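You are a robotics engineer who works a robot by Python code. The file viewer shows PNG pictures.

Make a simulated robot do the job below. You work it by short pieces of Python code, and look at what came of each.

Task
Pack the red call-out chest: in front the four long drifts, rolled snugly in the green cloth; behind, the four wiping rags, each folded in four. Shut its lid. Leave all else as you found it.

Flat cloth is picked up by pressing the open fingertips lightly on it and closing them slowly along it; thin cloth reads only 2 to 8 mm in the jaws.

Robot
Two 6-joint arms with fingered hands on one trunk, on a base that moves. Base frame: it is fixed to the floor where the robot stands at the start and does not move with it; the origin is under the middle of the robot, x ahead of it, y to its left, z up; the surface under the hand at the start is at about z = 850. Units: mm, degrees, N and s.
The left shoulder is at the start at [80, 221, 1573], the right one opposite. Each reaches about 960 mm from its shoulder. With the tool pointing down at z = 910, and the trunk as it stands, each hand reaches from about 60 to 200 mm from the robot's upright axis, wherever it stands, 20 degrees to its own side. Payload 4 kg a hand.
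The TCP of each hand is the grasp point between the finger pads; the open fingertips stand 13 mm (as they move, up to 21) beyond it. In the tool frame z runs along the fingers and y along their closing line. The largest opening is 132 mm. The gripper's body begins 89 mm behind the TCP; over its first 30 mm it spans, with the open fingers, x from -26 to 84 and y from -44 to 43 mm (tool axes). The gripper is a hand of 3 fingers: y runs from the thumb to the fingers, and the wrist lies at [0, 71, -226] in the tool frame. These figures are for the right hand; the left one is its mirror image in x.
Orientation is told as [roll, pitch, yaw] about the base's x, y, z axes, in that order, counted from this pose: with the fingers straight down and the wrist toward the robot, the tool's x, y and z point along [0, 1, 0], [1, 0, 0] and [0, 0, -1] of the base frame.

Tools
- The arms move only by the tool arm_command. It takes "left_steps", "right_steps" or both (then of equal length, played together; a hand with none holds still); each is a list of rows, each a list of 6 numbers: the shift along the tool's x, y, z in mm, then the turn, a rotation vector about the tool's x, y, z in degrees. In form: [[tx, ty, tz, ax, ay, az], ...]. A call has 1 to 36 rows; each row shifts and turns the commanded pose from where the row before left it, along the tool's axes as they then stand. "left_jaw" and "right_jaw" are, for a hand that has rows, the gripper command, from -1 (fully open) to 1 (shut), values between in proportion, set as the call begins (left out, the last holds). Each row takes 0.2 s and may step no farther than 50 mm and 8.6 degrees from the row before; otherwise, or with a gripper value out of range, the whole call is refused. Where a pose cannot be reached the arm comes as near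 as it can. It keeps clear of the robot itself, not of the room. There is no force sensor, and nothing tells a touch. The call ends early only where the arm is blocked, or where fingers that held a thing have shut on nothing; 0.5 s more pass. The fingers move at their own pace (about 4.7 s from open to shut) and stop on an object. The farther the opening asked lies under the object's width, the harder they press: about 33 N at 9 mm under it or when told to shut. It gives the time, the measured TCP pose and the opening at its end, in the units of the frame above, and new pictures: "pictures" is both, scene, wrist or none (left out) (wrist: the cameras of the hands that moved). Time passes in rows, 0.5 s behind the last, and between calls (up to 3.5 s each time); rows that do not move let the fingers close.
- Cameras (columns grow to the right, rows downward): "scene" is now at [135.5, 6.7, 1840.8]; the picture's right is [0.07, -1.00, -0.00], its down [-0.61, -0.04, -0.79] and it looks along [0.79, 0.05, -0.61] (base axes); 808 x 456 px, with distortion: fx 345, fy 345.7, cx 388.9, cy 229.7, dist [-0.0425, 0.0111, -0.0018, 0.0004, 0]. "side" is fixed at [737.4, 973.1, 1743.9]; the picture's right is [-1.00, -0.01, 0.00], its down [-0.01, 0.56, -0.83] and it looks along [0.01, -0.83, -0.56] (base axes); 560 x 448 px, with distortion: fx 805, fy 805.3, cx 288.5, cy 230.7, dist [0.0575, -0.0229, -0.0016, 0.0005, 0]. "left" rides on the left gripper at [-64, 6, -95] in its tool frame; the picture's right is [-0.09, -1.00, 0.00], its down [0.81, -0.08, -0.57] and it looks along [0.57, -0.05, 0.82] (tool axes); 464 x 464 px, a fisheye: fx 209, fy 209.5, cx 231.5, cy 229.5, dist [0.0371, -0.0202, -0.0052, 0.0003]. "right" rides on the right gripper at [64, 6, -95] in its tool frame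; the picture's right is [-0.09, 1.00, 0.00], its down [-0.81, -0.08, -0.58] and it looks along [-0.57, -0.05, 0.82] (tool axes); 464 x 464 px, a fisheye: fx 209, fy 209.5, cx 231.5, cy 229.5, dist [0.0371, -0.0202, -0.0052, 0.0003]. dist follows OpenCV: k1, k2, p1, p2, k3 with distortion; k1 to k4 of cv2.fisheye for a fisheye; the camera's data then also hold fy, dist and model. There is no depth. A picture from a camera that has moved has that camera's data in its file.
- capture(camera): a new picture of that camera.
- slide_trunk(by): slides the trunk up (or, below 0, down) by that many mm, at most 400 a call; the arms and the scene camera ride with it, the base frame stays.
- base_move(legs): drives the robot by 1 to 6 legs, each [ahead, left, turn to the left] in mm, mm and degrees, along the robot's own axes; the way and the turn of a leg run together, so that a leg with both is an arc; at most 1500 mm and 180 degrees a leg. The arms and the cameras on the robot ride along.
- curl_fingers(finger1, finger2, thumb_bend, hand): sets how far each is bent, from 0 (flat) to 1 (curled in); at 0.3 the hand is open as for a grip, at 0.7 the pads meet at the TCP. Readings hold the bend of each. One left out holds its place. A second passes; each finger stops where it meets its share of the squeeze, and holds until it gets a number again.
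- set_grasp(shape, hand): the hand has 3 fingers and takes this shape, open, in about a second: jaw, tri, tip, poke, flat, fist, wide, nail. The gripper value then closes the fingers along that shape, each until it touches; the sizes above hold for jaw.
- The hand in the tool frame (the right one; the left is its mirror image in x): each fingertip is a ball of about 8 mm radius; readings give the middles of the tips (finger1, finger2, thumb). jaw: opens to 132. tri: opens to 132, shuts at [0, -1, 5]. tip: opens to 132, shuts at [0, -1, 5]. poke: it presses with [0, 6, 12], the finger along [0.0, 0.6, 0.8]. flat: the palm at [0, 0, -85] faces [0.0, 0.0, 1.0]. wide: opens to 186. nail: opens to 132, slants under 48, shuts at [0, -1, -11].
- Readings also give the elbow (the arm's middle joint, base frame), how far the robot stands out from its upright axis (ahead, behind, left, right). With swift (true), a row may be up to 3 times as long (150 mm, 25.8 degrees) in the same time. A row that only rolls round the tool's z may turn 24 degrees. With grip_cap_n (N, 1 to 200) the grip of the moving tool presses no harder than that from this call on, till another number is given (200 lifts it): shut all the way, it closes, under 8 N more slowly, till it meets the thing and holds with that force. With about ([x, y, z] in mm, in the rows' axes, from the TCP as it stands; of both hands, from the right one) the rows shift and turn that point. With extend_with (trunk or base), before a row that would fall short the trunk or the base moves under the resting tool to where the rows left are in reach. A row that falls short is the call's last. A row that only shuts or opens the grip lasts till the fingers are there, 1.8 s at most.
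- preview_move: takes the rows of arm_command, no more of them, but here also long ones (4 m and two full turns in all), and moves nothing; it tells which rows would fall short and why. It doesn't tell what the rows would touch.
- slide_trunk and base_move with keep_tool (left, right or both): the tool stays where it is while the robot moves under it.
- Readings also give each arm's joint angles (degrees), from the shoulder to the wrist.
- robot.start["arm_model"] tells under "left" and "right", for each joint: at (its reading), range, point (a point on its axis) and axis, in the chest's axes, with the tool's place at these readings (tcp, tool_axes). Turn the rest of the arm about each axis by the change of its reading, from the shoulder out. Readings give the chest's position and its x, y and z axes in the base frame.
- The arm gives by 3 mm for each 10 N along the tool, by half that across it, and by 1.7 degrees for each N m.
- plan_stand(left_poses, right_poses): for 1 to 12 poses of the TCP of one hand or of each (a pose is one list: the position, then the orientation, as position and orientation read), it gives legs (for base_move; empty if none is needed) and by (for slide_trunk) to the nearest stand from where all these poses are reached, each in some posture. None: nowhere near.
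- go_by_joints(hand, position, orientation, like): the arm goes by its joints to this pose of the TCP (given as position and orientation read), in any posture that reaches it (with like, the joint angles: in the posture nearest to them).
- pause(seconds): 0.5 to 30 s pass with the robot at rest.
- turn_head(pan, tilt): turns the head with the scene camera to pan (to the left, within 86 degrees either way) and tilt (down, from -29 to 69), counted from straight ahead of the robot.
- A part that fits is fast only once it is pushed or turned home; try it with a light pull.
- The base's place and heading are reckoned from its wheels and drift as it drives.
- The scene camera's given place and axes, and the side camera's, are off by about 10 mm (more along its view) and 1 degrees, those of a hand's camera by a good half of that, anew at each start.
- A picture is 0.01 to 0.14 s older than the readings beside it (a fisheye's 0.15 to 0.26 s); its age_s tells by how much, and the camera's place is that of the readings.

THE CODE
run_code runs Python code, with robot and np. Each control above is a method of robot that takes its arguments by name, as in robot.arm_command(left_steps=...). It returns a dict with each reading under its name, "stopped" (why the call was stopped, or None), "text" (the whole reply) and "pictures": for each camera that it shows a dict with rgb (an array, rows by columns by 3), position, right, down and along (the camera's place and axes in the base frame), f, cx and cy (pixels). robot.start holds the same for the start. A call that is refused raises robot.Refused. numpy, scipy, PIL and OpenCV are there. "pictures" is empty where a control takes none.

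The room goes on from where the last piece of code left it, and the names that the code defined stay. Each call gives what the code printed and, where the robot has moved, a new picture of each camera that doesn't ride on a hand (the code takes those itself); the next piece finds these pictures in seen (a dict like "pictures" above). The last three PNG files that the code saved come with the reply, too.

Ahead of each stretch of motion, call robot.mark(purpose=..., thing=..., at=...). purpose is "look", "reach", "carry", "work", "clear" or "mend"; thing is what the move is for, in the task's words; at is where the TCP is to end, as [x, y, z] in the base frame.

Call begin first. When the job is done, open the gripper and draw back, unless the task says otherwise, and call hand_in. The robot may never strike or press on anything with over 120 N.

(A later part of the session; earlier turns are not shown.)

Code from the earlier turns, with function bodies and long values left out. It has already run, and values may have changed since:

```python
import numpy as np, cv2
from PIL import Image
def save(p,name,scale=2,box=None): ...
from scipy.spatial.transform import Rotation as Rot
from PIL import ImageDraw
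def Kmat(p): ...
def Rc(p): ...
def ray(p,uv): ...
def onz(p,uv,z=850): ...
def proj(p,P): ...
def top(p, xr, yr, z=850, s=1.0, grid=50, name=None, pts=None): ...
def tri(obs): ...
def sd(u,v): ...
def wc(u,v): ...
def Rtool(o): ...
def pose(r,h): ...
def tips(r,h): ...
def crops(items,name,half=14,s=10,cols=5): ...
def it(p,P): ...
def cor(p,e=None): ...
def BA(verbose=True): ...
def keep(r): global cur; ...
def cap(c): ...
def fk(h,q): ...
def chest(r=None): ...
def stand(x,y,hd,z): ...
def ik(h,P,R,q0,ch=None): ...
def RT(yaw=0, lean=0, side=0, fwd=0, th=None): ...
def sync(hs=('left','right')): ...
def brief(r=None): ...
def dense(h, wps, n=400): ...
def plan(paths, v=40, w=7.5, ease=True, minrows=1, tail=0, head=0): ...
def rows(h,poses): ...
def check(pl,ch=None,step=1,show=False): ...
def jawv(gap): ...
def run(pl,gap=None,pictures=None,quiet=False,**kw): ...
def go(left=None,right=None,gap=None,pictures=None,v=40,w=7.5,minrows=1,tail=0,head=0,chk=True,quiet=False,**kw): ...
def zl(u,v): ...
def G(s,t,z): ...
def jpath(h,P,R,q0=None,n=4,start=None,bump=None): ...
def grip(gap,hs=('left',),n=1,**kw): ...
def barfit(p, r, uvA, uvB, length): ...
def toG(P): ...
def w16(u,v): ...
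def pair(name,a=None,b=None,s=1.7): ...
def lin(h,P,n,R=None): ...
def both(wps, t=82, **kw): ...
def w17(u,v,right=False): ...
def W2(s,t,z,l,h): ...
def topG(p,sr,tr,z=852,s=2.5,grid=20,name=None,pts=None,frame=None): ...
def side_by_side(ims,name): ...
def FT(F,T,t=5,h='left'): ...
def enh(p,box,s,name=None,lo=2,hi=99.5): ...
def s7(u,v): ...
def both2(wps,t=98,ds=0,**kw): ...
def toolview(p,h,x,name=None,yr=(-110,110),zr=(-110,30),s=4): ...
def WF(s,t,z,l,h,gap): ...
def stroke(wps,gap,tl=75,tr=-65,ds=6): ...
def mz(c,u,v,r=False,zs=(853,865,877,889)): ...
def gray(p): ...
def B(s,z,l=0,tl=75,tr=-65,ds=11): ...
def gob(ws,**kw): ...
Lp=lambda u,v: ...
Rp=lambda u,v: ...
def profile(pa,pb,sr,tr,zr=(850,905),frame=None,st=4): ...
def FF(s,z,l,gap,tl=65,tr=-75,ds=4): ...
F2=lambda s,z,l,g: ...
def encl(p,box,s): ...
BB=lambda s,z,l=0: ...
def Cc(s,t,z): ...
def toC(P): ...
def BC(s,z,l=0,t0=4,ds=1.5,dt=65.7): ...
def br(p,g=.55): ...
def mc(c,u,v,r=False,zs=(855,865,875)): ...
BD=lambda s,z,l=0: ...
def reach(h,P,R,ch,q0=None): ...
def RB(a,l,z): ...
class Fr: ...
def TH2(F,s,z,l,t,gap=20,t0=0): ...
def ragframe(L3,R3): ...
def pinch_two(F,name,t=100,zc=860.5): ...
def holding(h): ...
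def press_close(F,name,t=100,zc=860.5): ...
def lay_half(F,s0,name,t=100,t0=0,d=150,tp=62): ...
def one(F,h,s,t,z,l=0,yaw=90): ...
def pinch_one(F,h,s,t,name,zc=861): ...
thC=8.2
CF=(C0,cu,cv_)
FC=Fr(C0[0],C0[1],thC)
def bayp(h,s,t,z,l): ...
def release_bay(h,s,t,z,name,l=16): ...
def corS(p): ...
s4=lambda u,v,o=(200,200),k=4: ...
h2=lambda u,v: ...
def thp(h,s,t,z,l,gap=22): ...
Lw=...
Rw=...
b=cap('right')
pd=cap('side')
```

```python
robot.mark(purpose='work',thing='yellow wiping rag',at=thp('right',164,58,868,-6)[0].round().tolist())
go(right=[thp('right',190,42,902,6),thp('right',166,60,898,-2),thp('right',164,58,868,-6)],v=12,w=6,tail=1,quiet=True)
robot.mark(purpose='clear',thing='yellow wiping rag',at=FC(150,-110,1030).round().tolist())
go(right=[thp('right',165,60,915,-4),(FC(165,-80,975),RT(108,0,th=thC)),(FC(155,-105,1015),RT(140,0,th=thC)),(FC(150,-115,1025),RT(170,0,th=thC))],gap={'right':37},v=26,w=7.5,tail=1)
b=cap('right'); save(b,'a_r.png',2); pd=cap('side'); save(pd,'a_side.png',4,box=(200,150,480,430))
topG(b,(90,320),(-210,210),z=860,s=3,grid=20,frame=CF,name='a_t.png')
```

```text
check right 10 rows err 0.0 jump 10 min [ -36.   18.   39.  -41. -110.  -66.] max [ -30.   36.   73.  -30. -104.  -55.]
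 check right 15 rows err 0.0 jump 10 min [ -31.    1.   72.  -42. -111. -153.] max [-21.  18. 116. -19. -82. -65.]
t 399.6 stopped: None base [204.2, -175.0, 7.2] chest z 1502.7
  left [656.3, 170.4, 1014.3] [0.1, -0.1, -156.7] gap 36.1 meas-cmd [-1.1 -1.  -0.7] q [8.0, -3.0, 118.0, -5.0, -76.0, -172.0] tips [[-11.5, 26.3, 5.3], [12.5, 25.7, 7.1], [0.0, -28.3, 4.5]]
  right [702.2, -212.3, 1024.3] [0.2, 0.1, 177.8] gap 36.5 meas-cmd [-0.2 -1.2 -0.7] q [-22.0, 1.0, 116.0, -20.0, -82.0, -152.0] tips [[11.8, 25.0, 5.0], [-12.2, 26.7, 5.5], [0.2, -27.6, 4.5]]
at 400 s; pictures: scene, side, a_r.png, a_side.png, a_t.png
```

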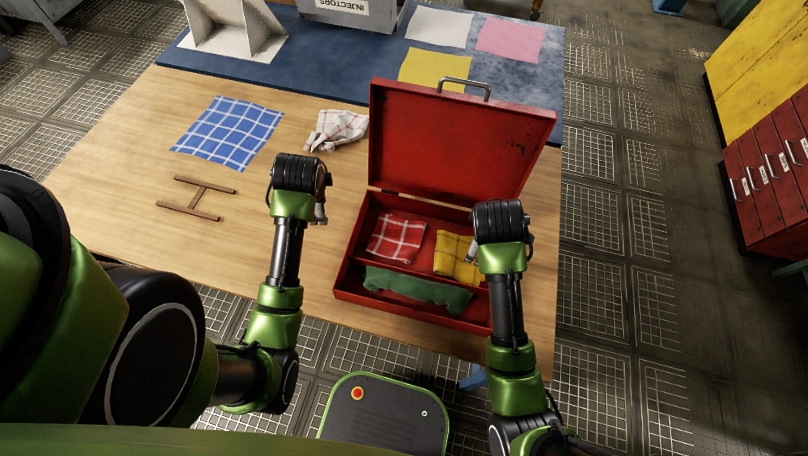

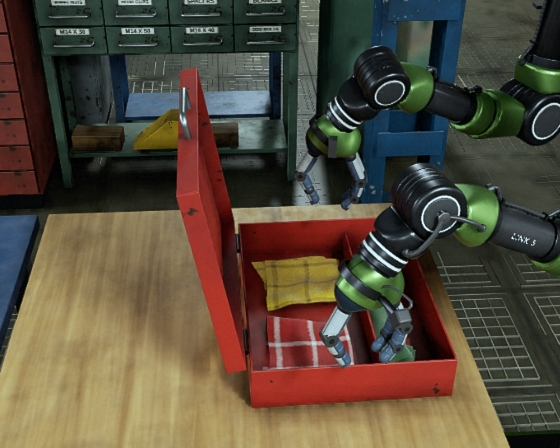

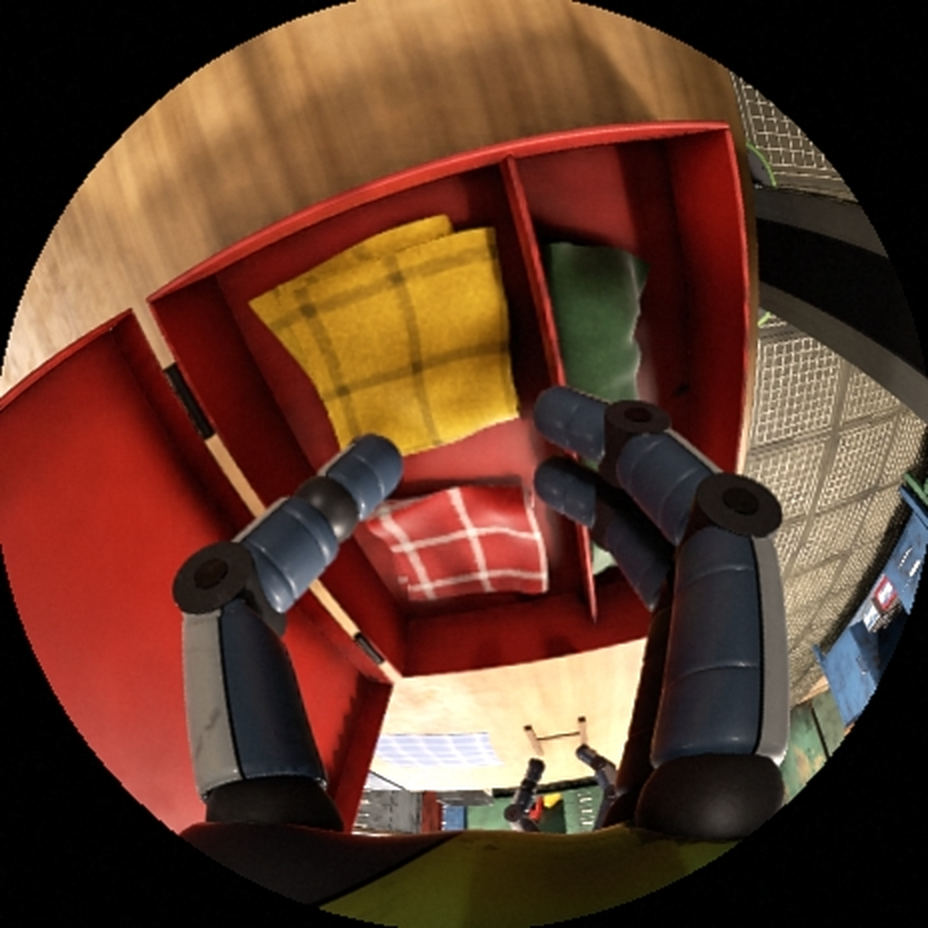

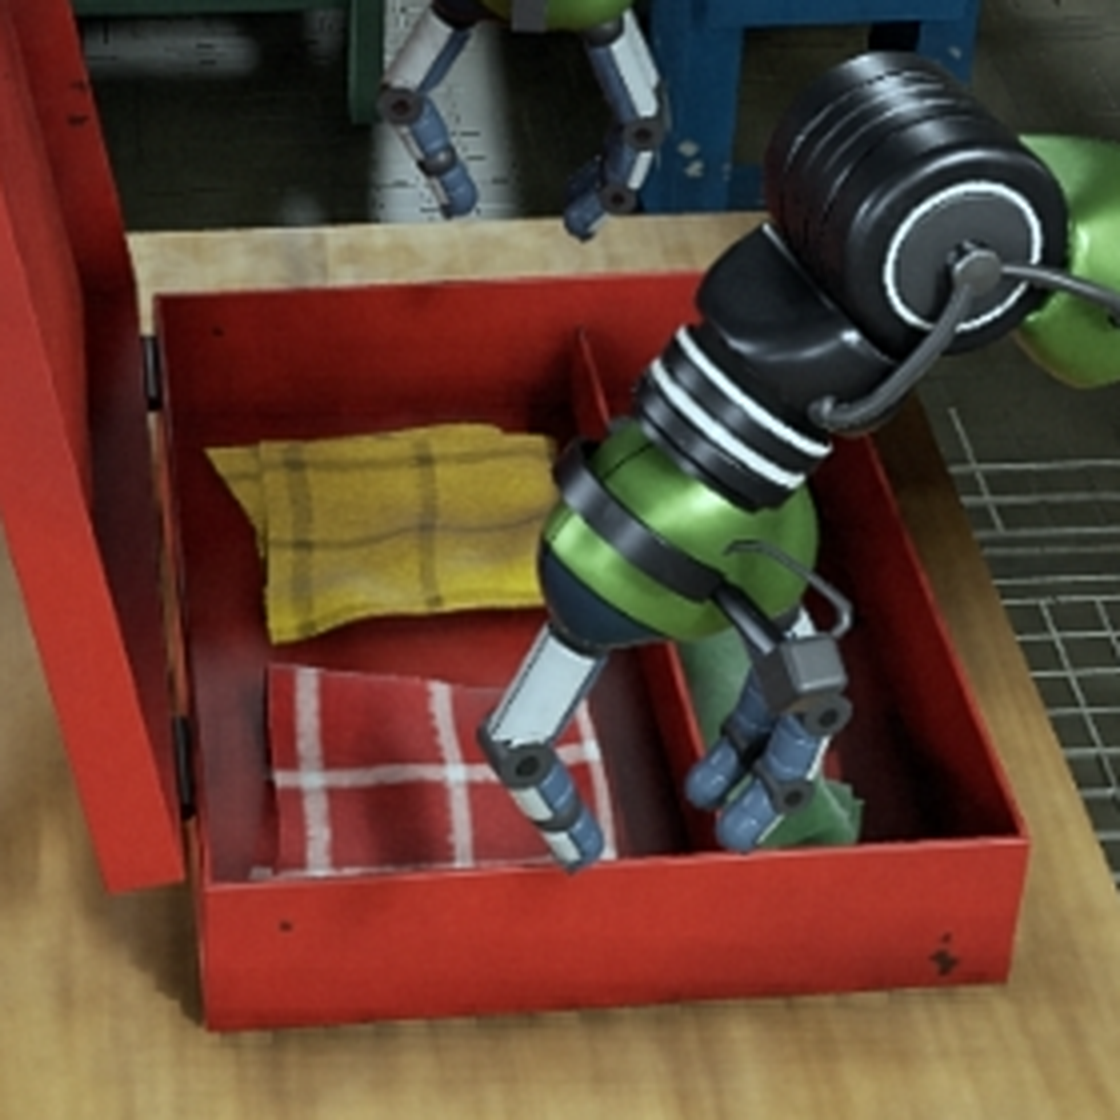

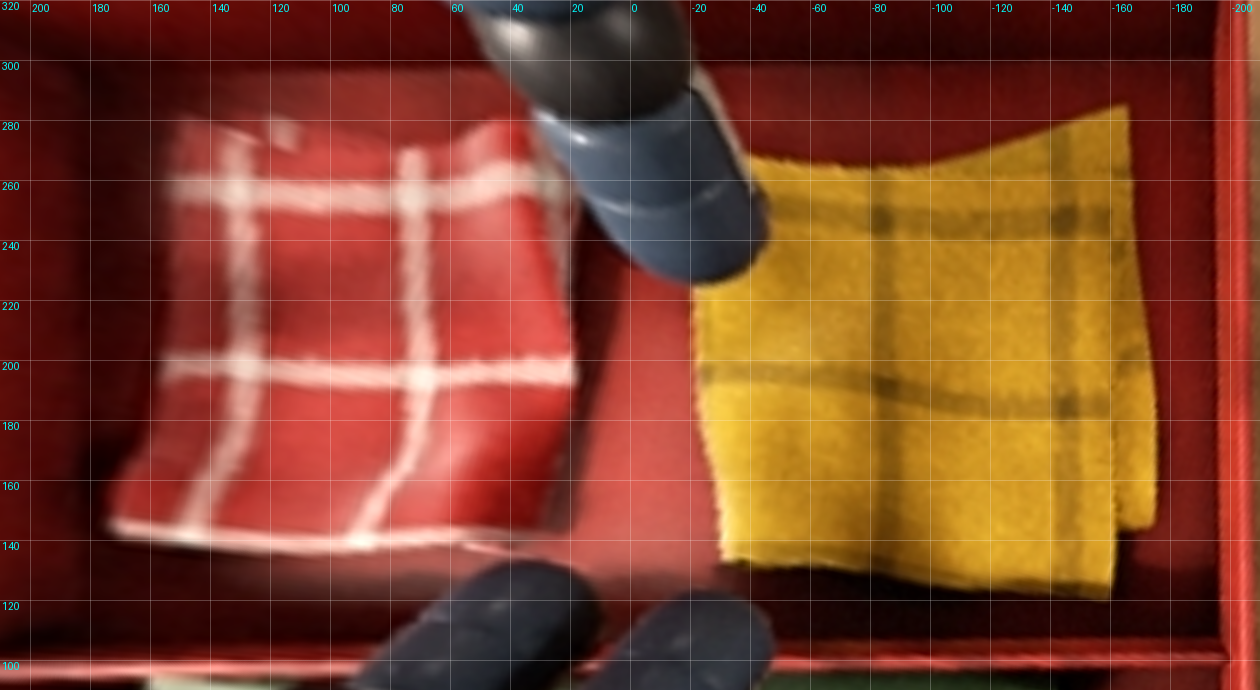

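```python
ps=cap('scene'); save(ps,'a_1.png',10,box=(290,95,385,170))
top(cor(ps),(380,1250),(50,900),852,1.2,100,'a_t2.png')
print(cur['text'][-600:])
```

```text
ght_finger_gap: 36.5
right_shape: jaw
right_bend: [0.59, 0.59, 0.59]
right_fingertips: [[11.8, 25.0, 5.0], [-12.2, 26.7, 5.5], [0.2, -27.6, 4.5]]
right_joint angles: [-21.8, 0.6, 0.0, 116.5, -19.8, -81.9, -152.4]
right_elbow: [348.0, -365.0, 1128.0]
right joints allow a turn about the tool's z of: [60.0, -10.0]
trunk travel left (down, up): [-755.0, 85.0]
robot x, y, heading: [204.2, -175.0, 7.2]
stands out: [560.0, 290.0, 380.0, 310.0]
chest position: [206.5, -175.5, 1502.7]
chest axes: [[0.9922, 0.1243, -0.0018], [-0.1243, 0.9922, -0.0004], [0.0017, 0.0006, 1.0]]
head pan, tilt: [15.0, 62.0]
at 400 s; pictures: a_1.png, a_t2.png
```

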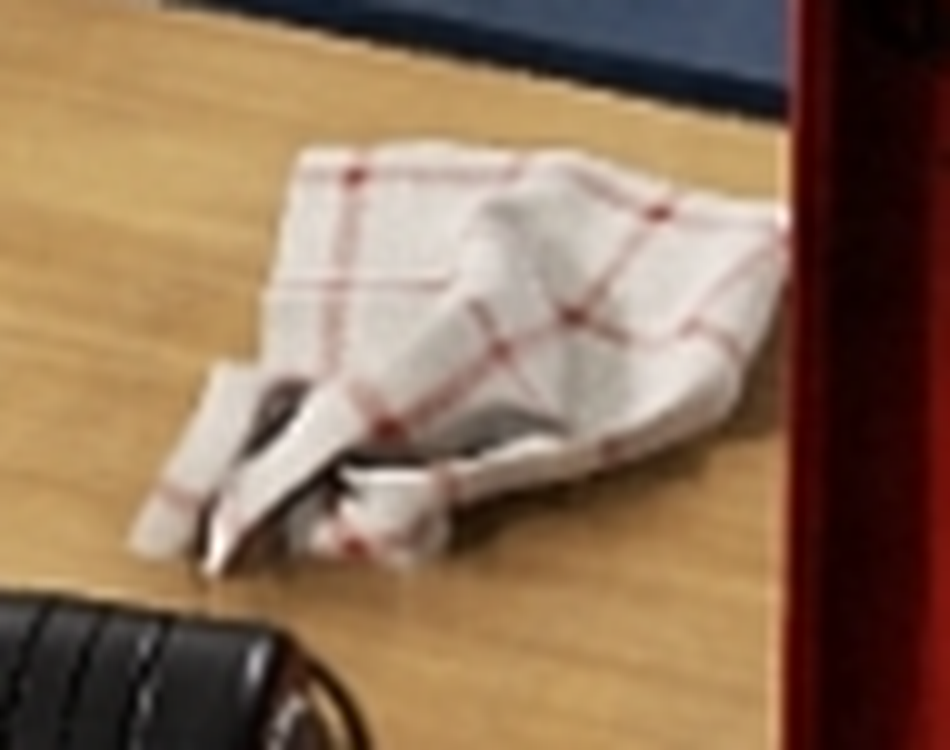

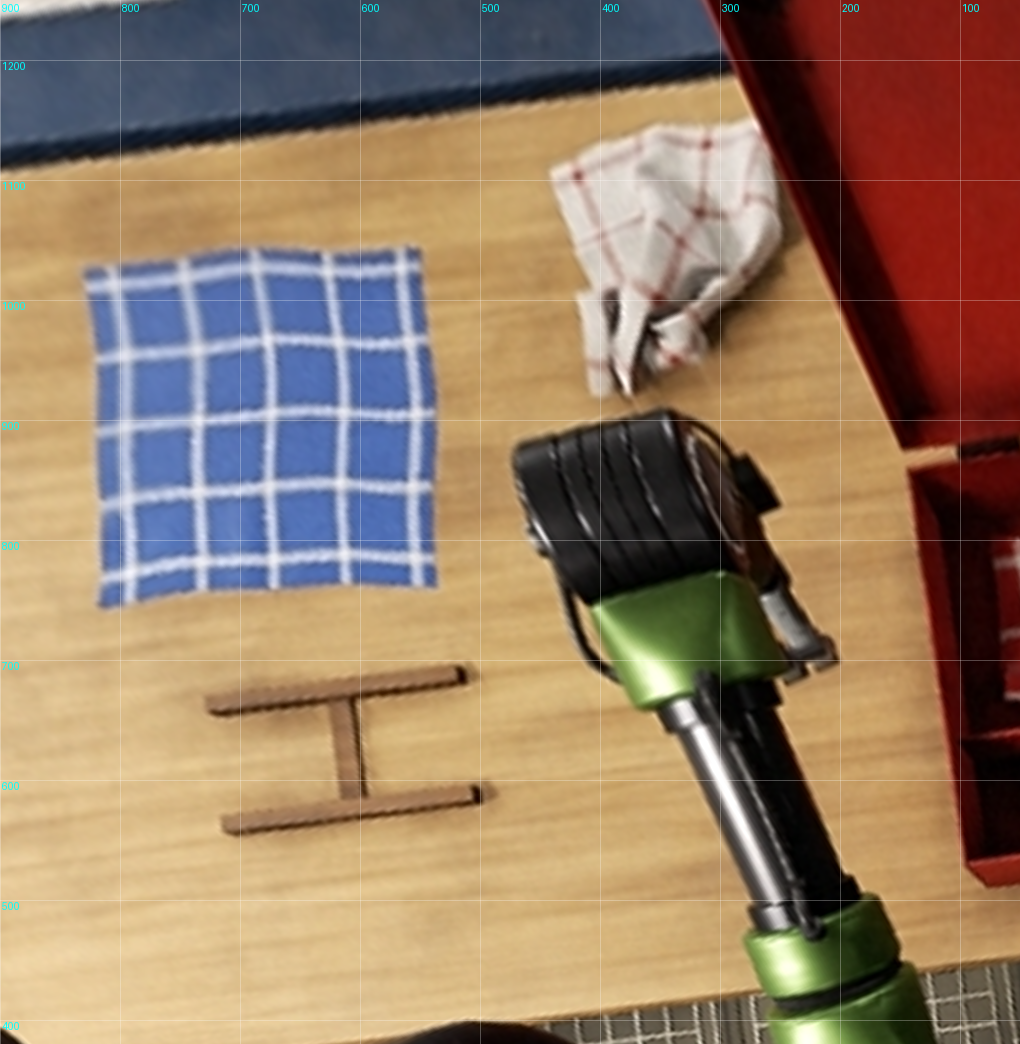

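```python
robot.mark(purpose='reach',thing='white wiping rag',at=[930,360,950])
x,y,hd=cur['robot x, y, heading']; d=Rot.from_euler('z',-hd,degrees=True).apply(np.array([168,252,0])-[x,y,0]); print(d)
keep(robot.base_move(legs=[[float(d[0]),float(d[1]),0.0]])); sync(); brief()
ps=cap('scene'); 
top(cor(ps),(380,1250),(50,900),852,1.2,100,'a_t2.png')
uv=proj(cor(ps),np.array([[1030,340,860.]]))[0]; print(uv)
save(ps,'a_1.png',10,box=(int(uv[0])-50,int(uv[1])-40,int(uv[0])+50,int(uv[1])+45))
```

```text
[ 17.60273854 428.17004052   0.        ]
t 402.5 stopped: None base [173.8, 260.1, 7.3] chest z 1502.7
  left [621.0, 606.9, 1014.9] [0.0, -0.1, -156.5] gap 36.1 meas-cmd [0. 0. 0.] q [8.0, -3.0, 118.0, -5.0, -76.0, -172.0] tips [[-11.5, 26.3, 5.3], [12.5, 25.7, 7.1], [0.0, -28.3, 4.5]]
  right [667.2, 224.3, 1024.1] [0.0, 0.0, 178.5] gap 36.5 meas-cmd [0. 0. 0.] q [-22.0, 0.0, 117.0, -19.0, -82.0, -153.0] tips [[11.8, 25.0, 5.0], [-12.2, 26.7, 5.5], [0.2, -27.6, 4.5]]
[461.23996751 163.8618805 ]
at 403 s; pictures: scene, side, a_t2.png, a_1.png
```

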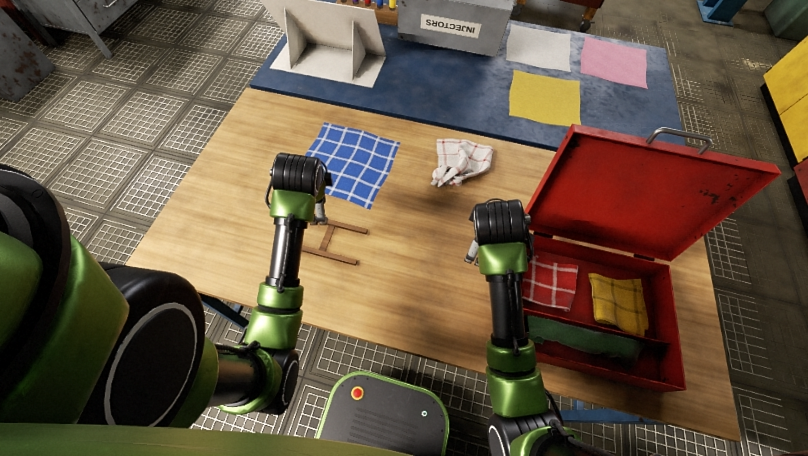

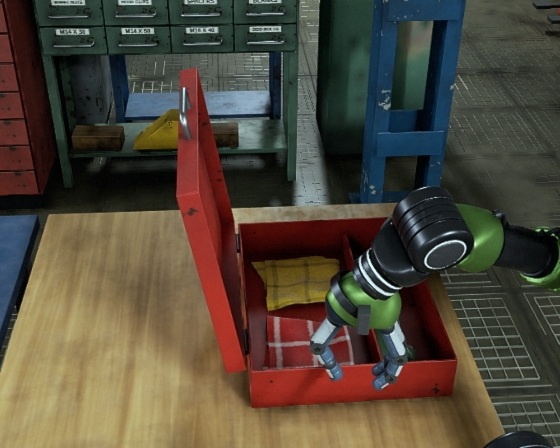

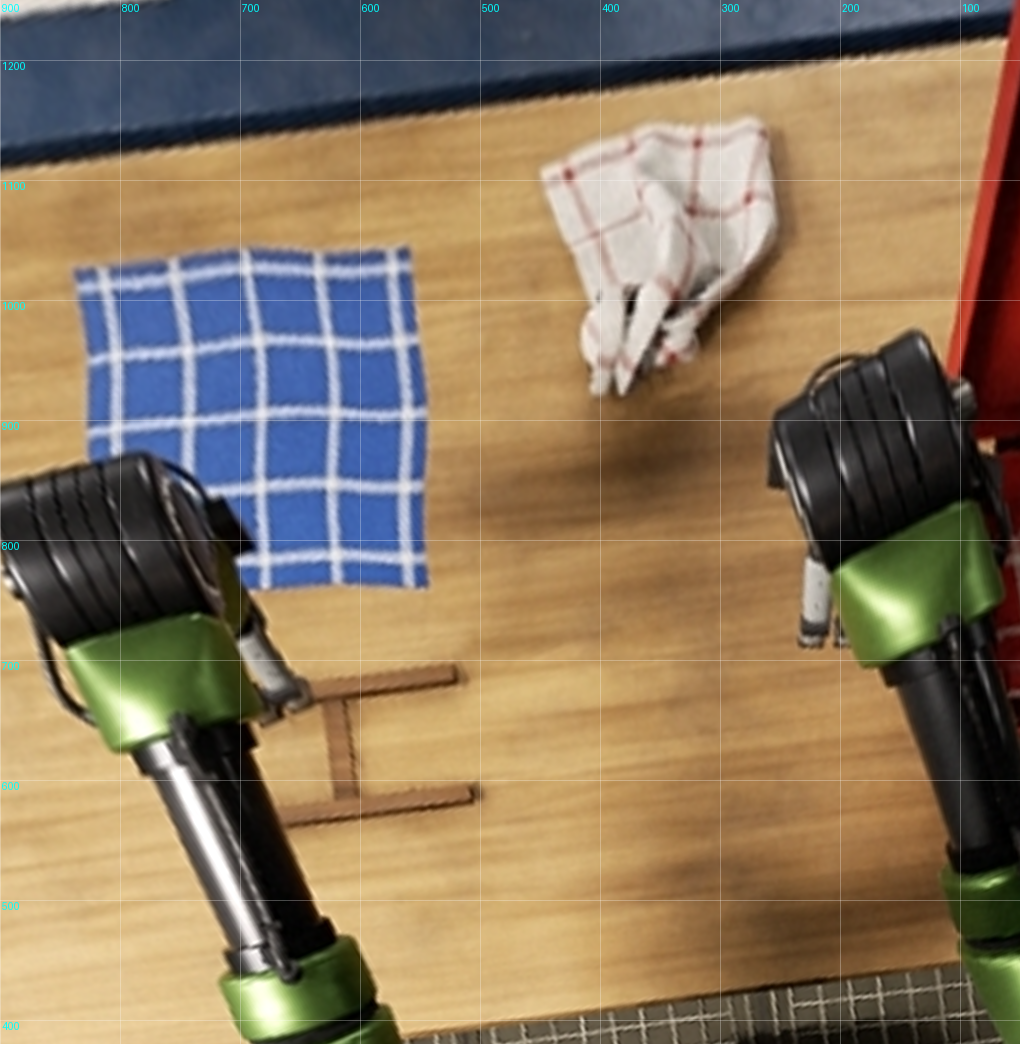

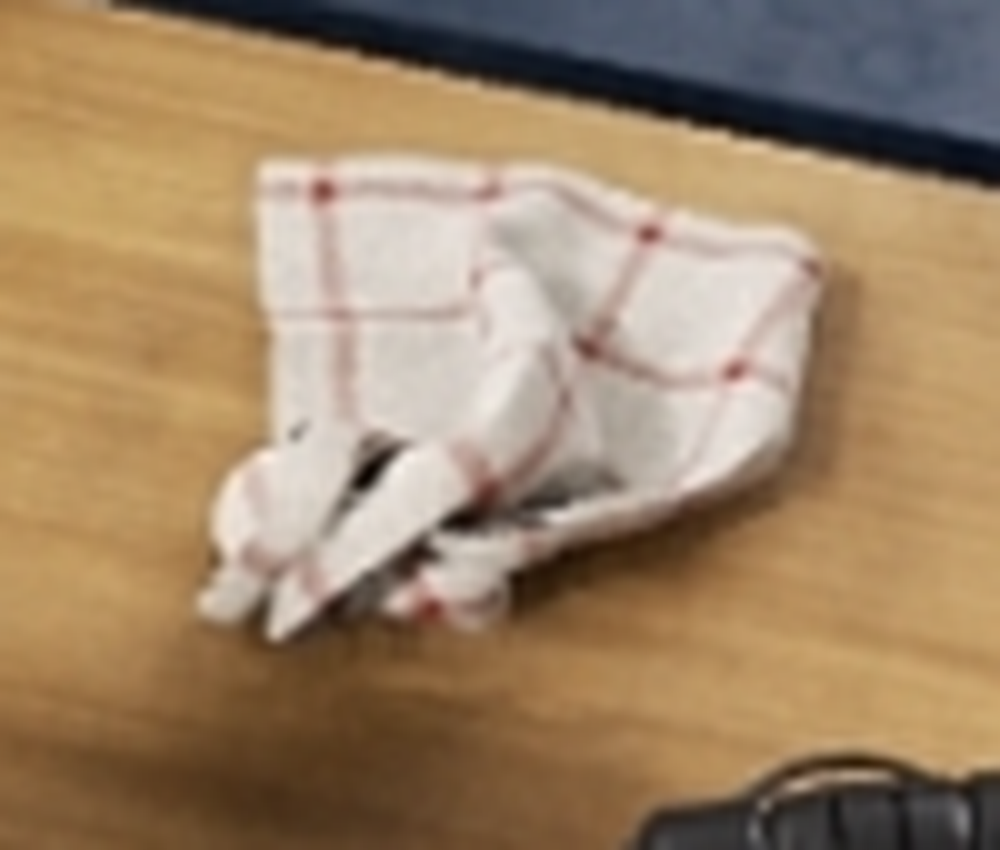

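```python
Lp=(np.array([872,468,1105.]),RT(-172,0,th=7.3)); Rp=(np.array([868,275,1105.]),RT(176,0,th=7.3))
x,y,hd=cur['robot x, y, heading']
for z in(1502,1370):
    for h,(P,R) in(('left',Lp),('right',Rp)):
        q,e,el,wr=ik(h,P-[0,0,1502-z],R,cur[h+'_joint angles'],stand(x,y,hd,z)); print(h,q.round(),round(e,1),el.round(),wr.round())
for z in (1400,1370,1340,1310):
  for h in('left','right'):
    print(z,h,[float(round(ik(h,np.array([xx,385,868.]),RT(180,l,th=7.3),cur[h+'_joint angles'],stand(x,y,hd,z))[1],1)) for xx,l in[(930,0),(950,0),(970,0),(990,0),(990,15),(1010,25)]])
```

```text
left [ -11.   36.    0.   79.  -13.  -77. -162.] 0.0 [ 478.  472. 1222.] [ 804.  449. 1330.]
right [ -16.   33.    0.   84.  -13.  -79. -162.] 0.0 [ 501.  144. 1210.] [ 797.  271. 1331.]
left [ -11.   36.    0.   79.  -13.  -77. -162.] 0.0 [ 478.  472. 1090.] [ 804.  449. 1198.]
right [ -16.   33.    0.   84.  -13.  -79. -162.] 0.0 [ 501.  144. 1078.] [ 797.  271. 1199.]
1400 left [0.0, 6.8, 19.6, 32.7, 6.9, 9.1]
1400 right [6.1, 17.4, 29.0, 41.0, 16.5, 18.2]
1370 left [0.0, 0.0, 10.9, 23.8, 0.0, 0.0]
1370 right [0.0, 8.8, 20.3, 32.0, 5.9, 5.8]
1340 left [0.0, 0.0, 3.4, 16.1, 0.0, 0.0]
1340 right [0.0, 1.4, 12.6, 24.2, 0.0, 0.0]
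1310 left [0.0, 0.0, 0.0, 9.5, 0.0, 0.0]
1310 right [0.0, 0.0, 6.1, 17.5, 0.0, 0.0]
at 403 s; pictures: none, as the robot has not moved
```

```python
robot.mark(purpose='reach',thing='white wiping rag',at=[885,440,965])
Lp=(np.array([885,455,1118.]),RT(-174,0,th=7.3)); Rp=(np.array([880,280,1118.]),RT(176,0,th=7.3))
go(left=[Lp],right=[Rp],v=42,quiet=True)
keep(robot.slide_trunk(by=-152)); sync(); brief()
a,b=pair('a_pair.png'); ps=cap('scene')
I1=top(cor(a),(880,1180),(200,500),862,2.5,50); I2=top(cor(b),(880,1180),(200,500),862,2.5,50)
Image.fromarray(np.hstack([np.array(I1),np.array(I2)])).save('a_t2.png')
```

```text
check left 9 rows err 0.0 jump 8 min [ -12.    0.   73.  -12.  -80. -171.] max [   6.   40.  116.   -6.  -75. -163.]
 check right 9 rows err 0.0 jump 6 min [ -21.    3.   79.  -19.  -83. -162.] max [ -16.   37.  114.  -13.  -78. -154.]
t 407.8 stopped: None base [173.8, 260.6, 7.3] chest z 1350.9
  left [884.4, 456.8, 966.6] [0.0, 0.2, -166.4] gap 36.0 meas-cmd [0. 0. 0.] q [-12.0, 39.0, 76.0, -12.0, -76.0, -163.0] tips [[-11.5, 26.3, 5.3], [12.5, 25.7, 7.1], [0.0, -28.3, 4.5]]
  right [879.7, 282.0, 966.8] [0.2, 0.0, -176.5] gap 36.5 meas-cmd [0. 0. 0.] q [-16.0, 36.0, 81.0, -13.0, -79.0, -162.0] tips [[11.8, 25.0, 5.0], [-12.2, 26.7, 5.5], [0.2, -27.6, 4.5]]
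at 408 s; pictures: scene, side, a_pair.png, a_t2.png
```

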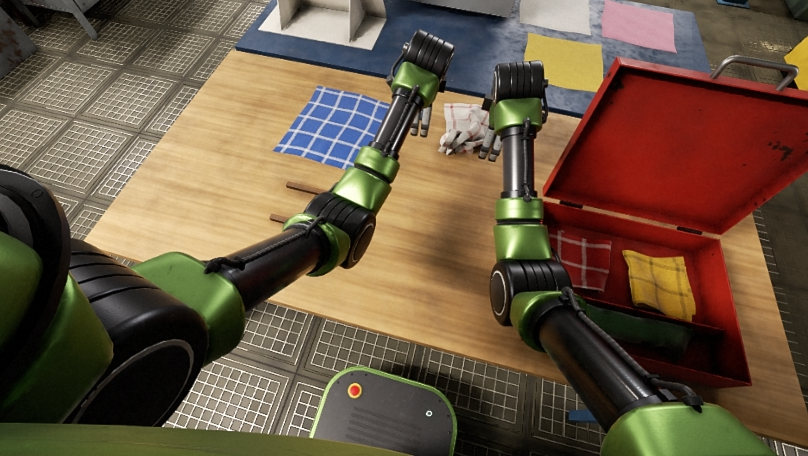

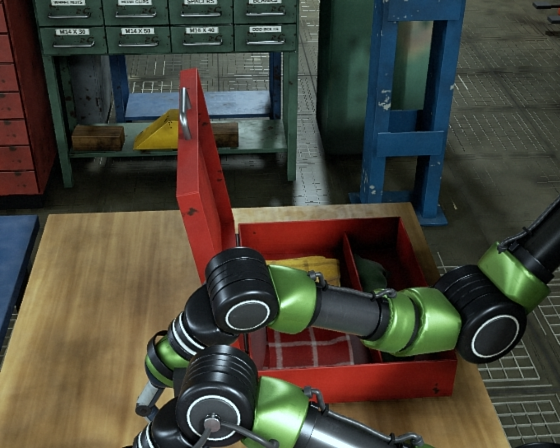

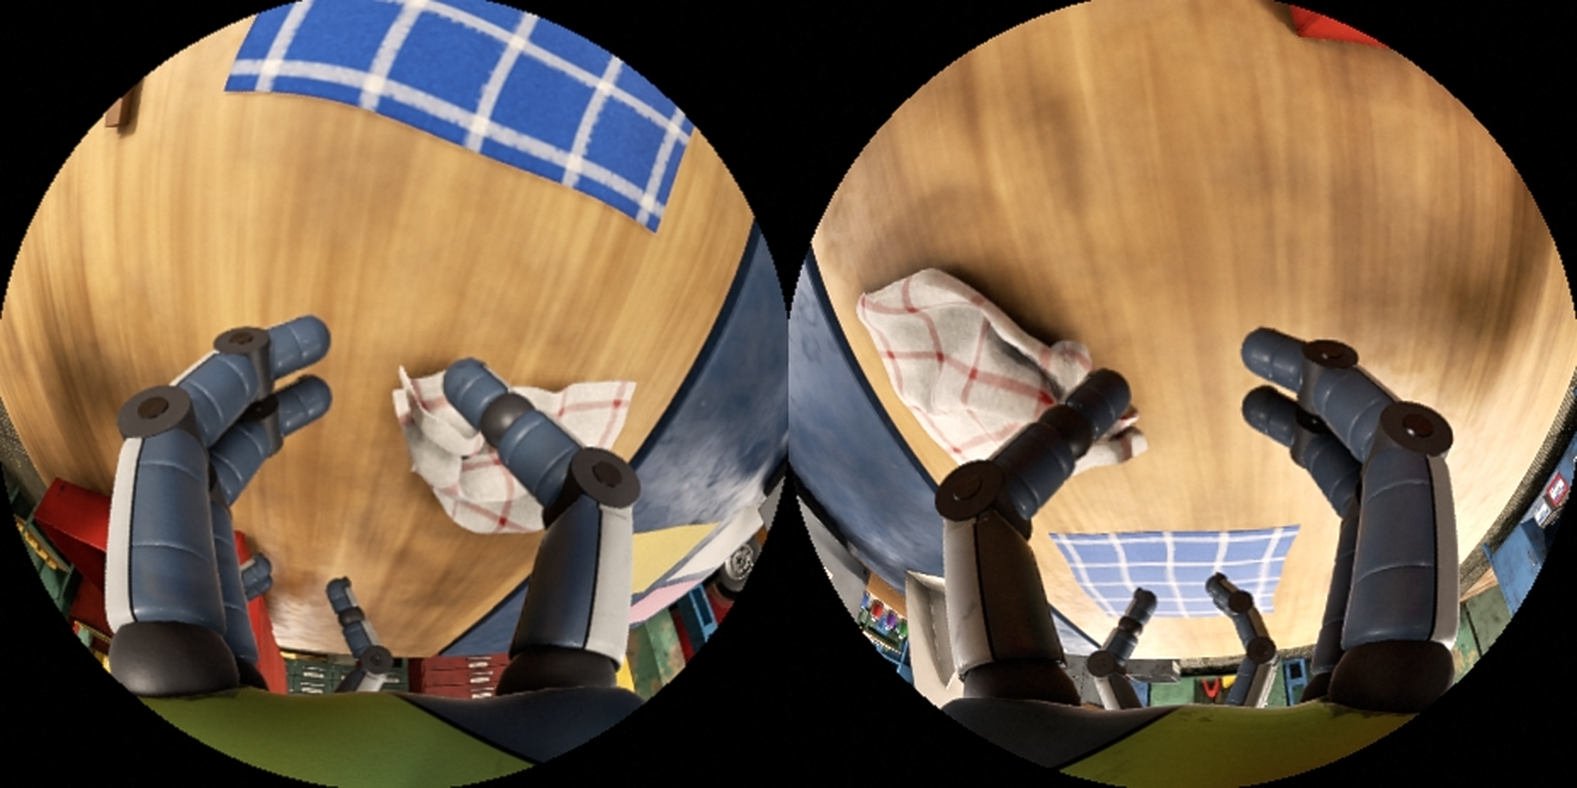

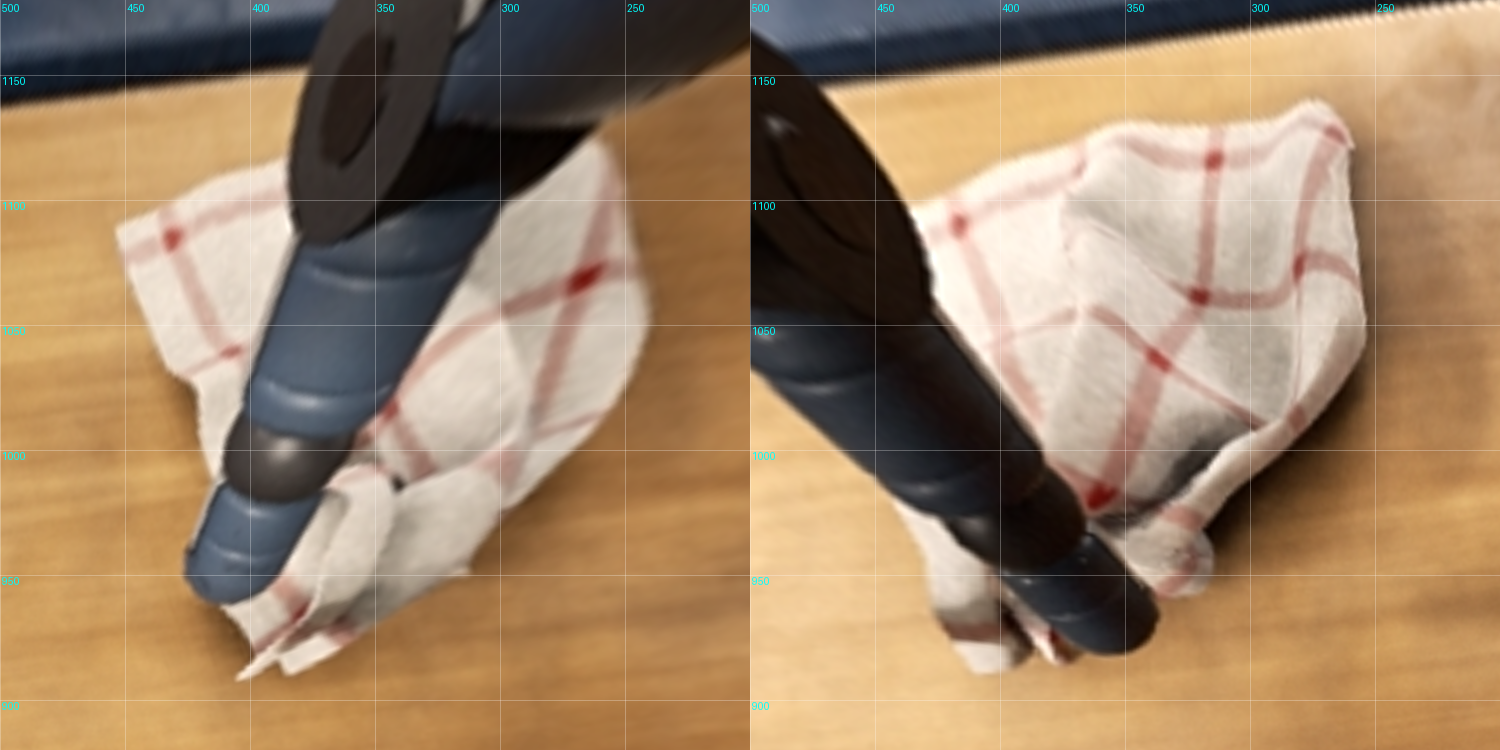

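```python
save(a,'a_1.png',10,box=(220,195,320,300))
save(b,'a_2.png',9,box=(110,170,230,290))
save(ps,'a_3.png',16,box=(432,98,500,162))
```

```text
at 408 s; pictures: a_1.png, a_2.png, a_3.png
```

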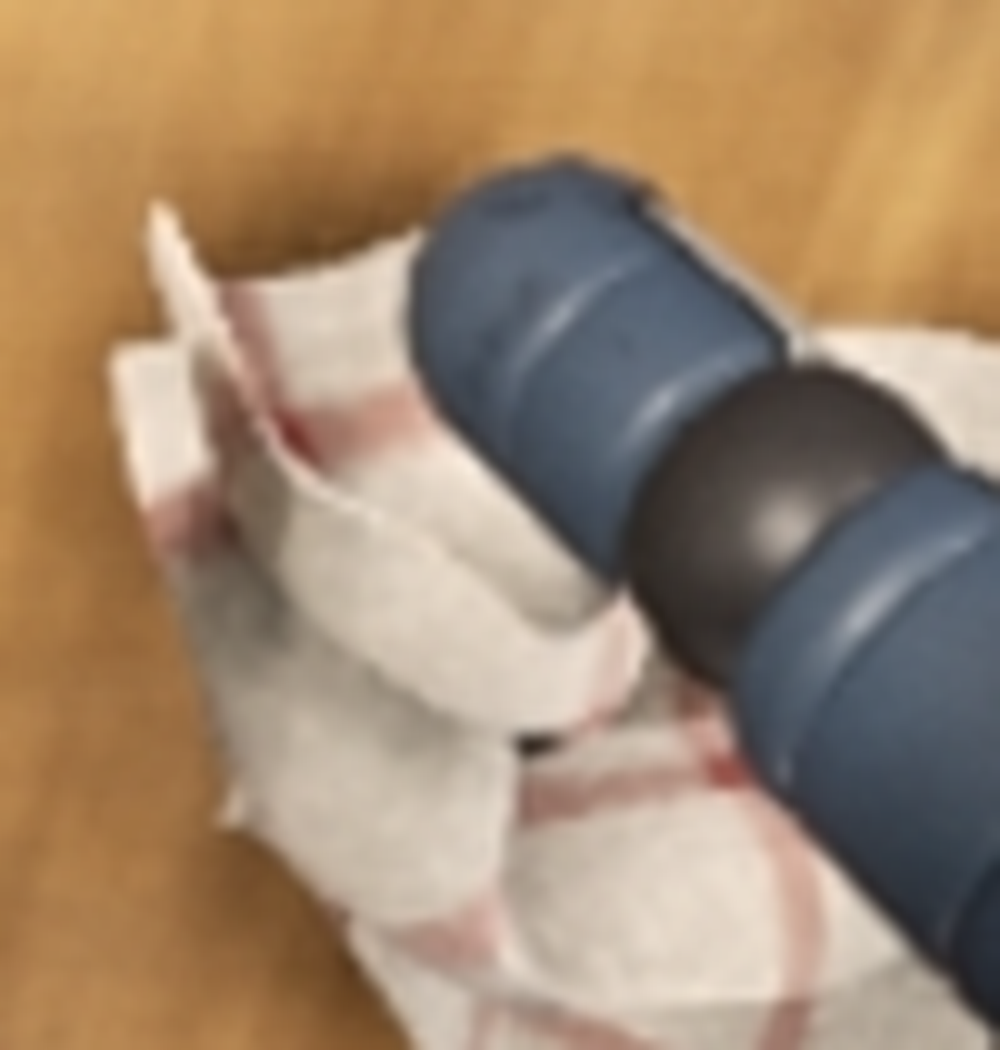

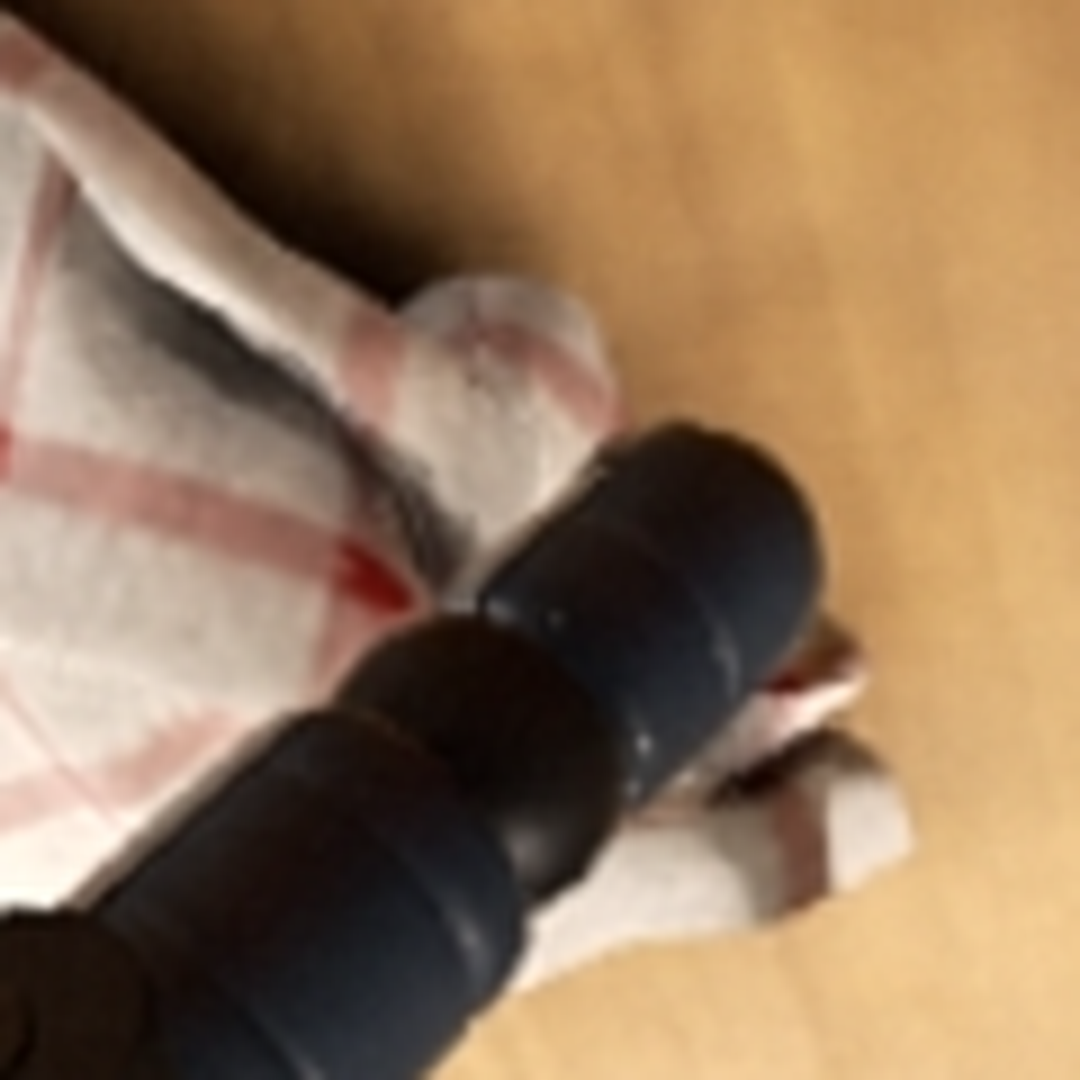

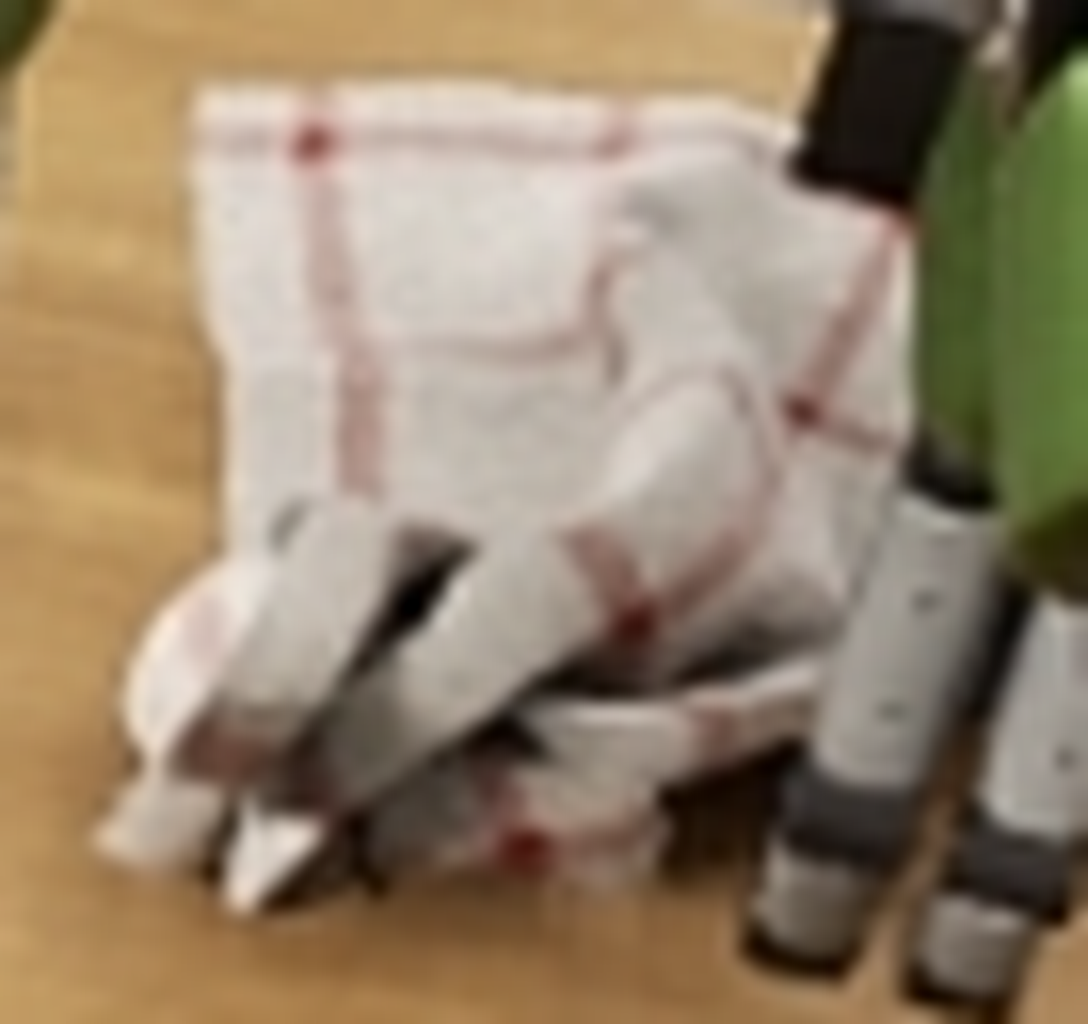

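```python
cL,cR,cS=cor(a),cor(b),cor(ps)
fl=lambda u,v:s4(u,v,(220,195),10); fr=lambda u,v:s4(u,v,(110,170),9); fs=lambda u,v:s4(u,v,(432,98),16)
for n,o in [('NL tip',[(cL,fl(160,205)),(cR,fr(912,845)),(cS,fs(100,840))]),('NL tip LR',[(cL,fl(160,205)),(cR,fr(912,845))]),
            ('pleat2 tip',[(cL,fl(115,350)),(cR,fr(868,675)),(cS,fs(240,910))]),
            ('cross line3',[(cL,fl(728,770)),(cR,fr(0,455))]),
            ('cross 3/4',[(cR,fr(385,585)),(cS,fs(635,620))]),
            ('ridge stripe',[(cL,fl(460,945)),(cR,fr(370,370)),(cS,fs(715,730))]),
            ('flap top stripe',[(cL,fl(255,420)),(cR,fr(800,870)),(cS,fs(190,765))]),
            ('flap far end',[(cL,fl(625,620)),(cS,fs(300,515))]),
            ('curl tip',[(cL,fl(225,822)),(cS,fs(640,880))]),('curl tip2',[(cL,fl(225,822)),(cR,fr(500,275))]),
            ('curl cross',[(cR,fr(615,410)),(cS,fs(525,850))])]:
    P,e=tri(o); print(n,P.round(1),e)
```

```text
NL tip [909.6 406.1 866.1] [array([1.3, 1.6]), array([0.2, 0.4]), array([-0.4,  0.6])]
NL tip LR [909.1 406.6 864.5] [array([0.9, 0.3]), array([ 0.8, -0.1])]
pleat2 tip [913.4 380.7 857.5] [array([1.4, 1.3]), array([ 0.9, -0.1]), array([-0.4,  0.4])]
cross line3 [1027.7  336.8  858.3] [array([3.9, 3. ]), array([ 5.2, -2. ])]
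cross 3/4 [960.7 333.6 900.9] [array([-0.7,  0.9]), array([0.1, 0.4])]
ridge stripe [973.4 318.5 876.8] [array([-6.4, -3.5]), array([-6.2,  0.1]), array([-0.3, -1.6])]
flap top stripe [922.4 394.7 881. ] [array([-0.3, -0.8]), array([ 0.5, -0.4]), array([ 0.3, -0.5])]
flap far end [965.4 392.9 897.5] [array([-0. , -0.1]), array([ 0., -0.])]
curl tip [947.  318.2 864. ] [array([-1.3, -1.9]), array([ 0.8, -0.9])]
curl tip2 [951.6 313.9 863.2] [array([0.7, 0.3]), array([ 0.9, -0.2])]
curl cross [944.2 338.  858.8] [array([-0.9,  1.5]), array([0.2, 0.7])]
at 408 s; pictures: none, as the robot has not moved
```

```python
Rf=RT(-90,0,0,25,th=-3); Pf=np.array([950,391,882.])
print(Rf[:,2].round(2),Rf[:,1].round(2),ik('left',Pf,Rf,cur['left_joint angles'])[:2])
robot.mark(purpose='reach',thing='white wiping rag',at=Pf.round().tolist())
Lw=[(np.array([890,452,968.]),RT(-140,0,0,8,th=0)),(np.array([905,420,955.]),RT(-108,0,0,18,th=-2)),(Pf-50*Rf[:,2],Rf)]
Rw=[(np.array([815,240,978.]),RT(174,0,th=7.3)),(np.array([760,212,988.]),RT(172,0,th=7.3)),(np.array([745,207,990.]),RT(171,0,th=7.3))]
go(left=Lw,right=Rw,gap={'left':24,'right':32},v=30,tail=1)
a=cap('left'); b=cap('right'); 
im=Image.fromarray(a['rgb']).resize((464*3,464*3),Image.LANCZOS); d=ImageDraw.Draw(im)
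for P,c_ in [(Pf+Rf@np.array(v),'cyan') for v in ([12,20,5],[-12,20,5],[0,-20,4])]+[(np.array(v),'lime') for v in([909,406,865],[922,395,881],[965,393,897],[913,381,857],[961,334,901],[949,316,864])]:
    u=(proj(cor(a),P[None])[0]+.5)*3; d.ellipse([u[0]-5,u[1]-5,u[0]+5,u[1]+5],outline=c_,width=2)
im.crop((300,300,1100,1100)).save('a_1.png')
```

```text
[ 0.42 -0.02 -0.91] [-0.05 -1.    0.  ] (array([-21.92823692,  50.42570177,   0.        ,  36.66103889,
       -45.45474891, -77.17551219, -62.54678204]), np.float64(1.4873431620124432e-13))
 check left 13 rows err 0.0 jump 10 min [ -22.   38.   56.  -44.  -87. -159.] max [-12.  44.  76. -14. -76. -72.]
 check right 13 rows err 0.0 jump 6 min [ -15.   18.   82.  -15.  -96. -164.] max [ -14.   35.  115.  -13.  -80. -163.]
t 411.5 stopped: None base [173.8, 260.6, 7.3] chest z 1350.9
  left [928.0, 391.5, 926.8] [24.9, -0.3, -93.4] gap 23.2 meas-cmd [-0.9 -0.6 -0.5] q [-22.0, 43.0, 58.0, -44.0, -87.0, -73.0] tips [[-12.5, 19.6, 5.3], [12.4, 19.5, 5.9], [0.0, -22.2, 3.8]]
  right [744.5, 208.1, 989.1] [-0.1, 0.1, 178.1] gap 31.6 meas-cmd [-0.5  1.1 -0.9] q [-15.0, 18.0, 116.0, -15.0, -96.0, -163.0] tips [[12.3, 25.1, 5.4], [-12.2, 23.8, 4.5], [-0.4, -24.9, 4.1]]
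at 411 s; pictures: scene, side, a_1.png
```

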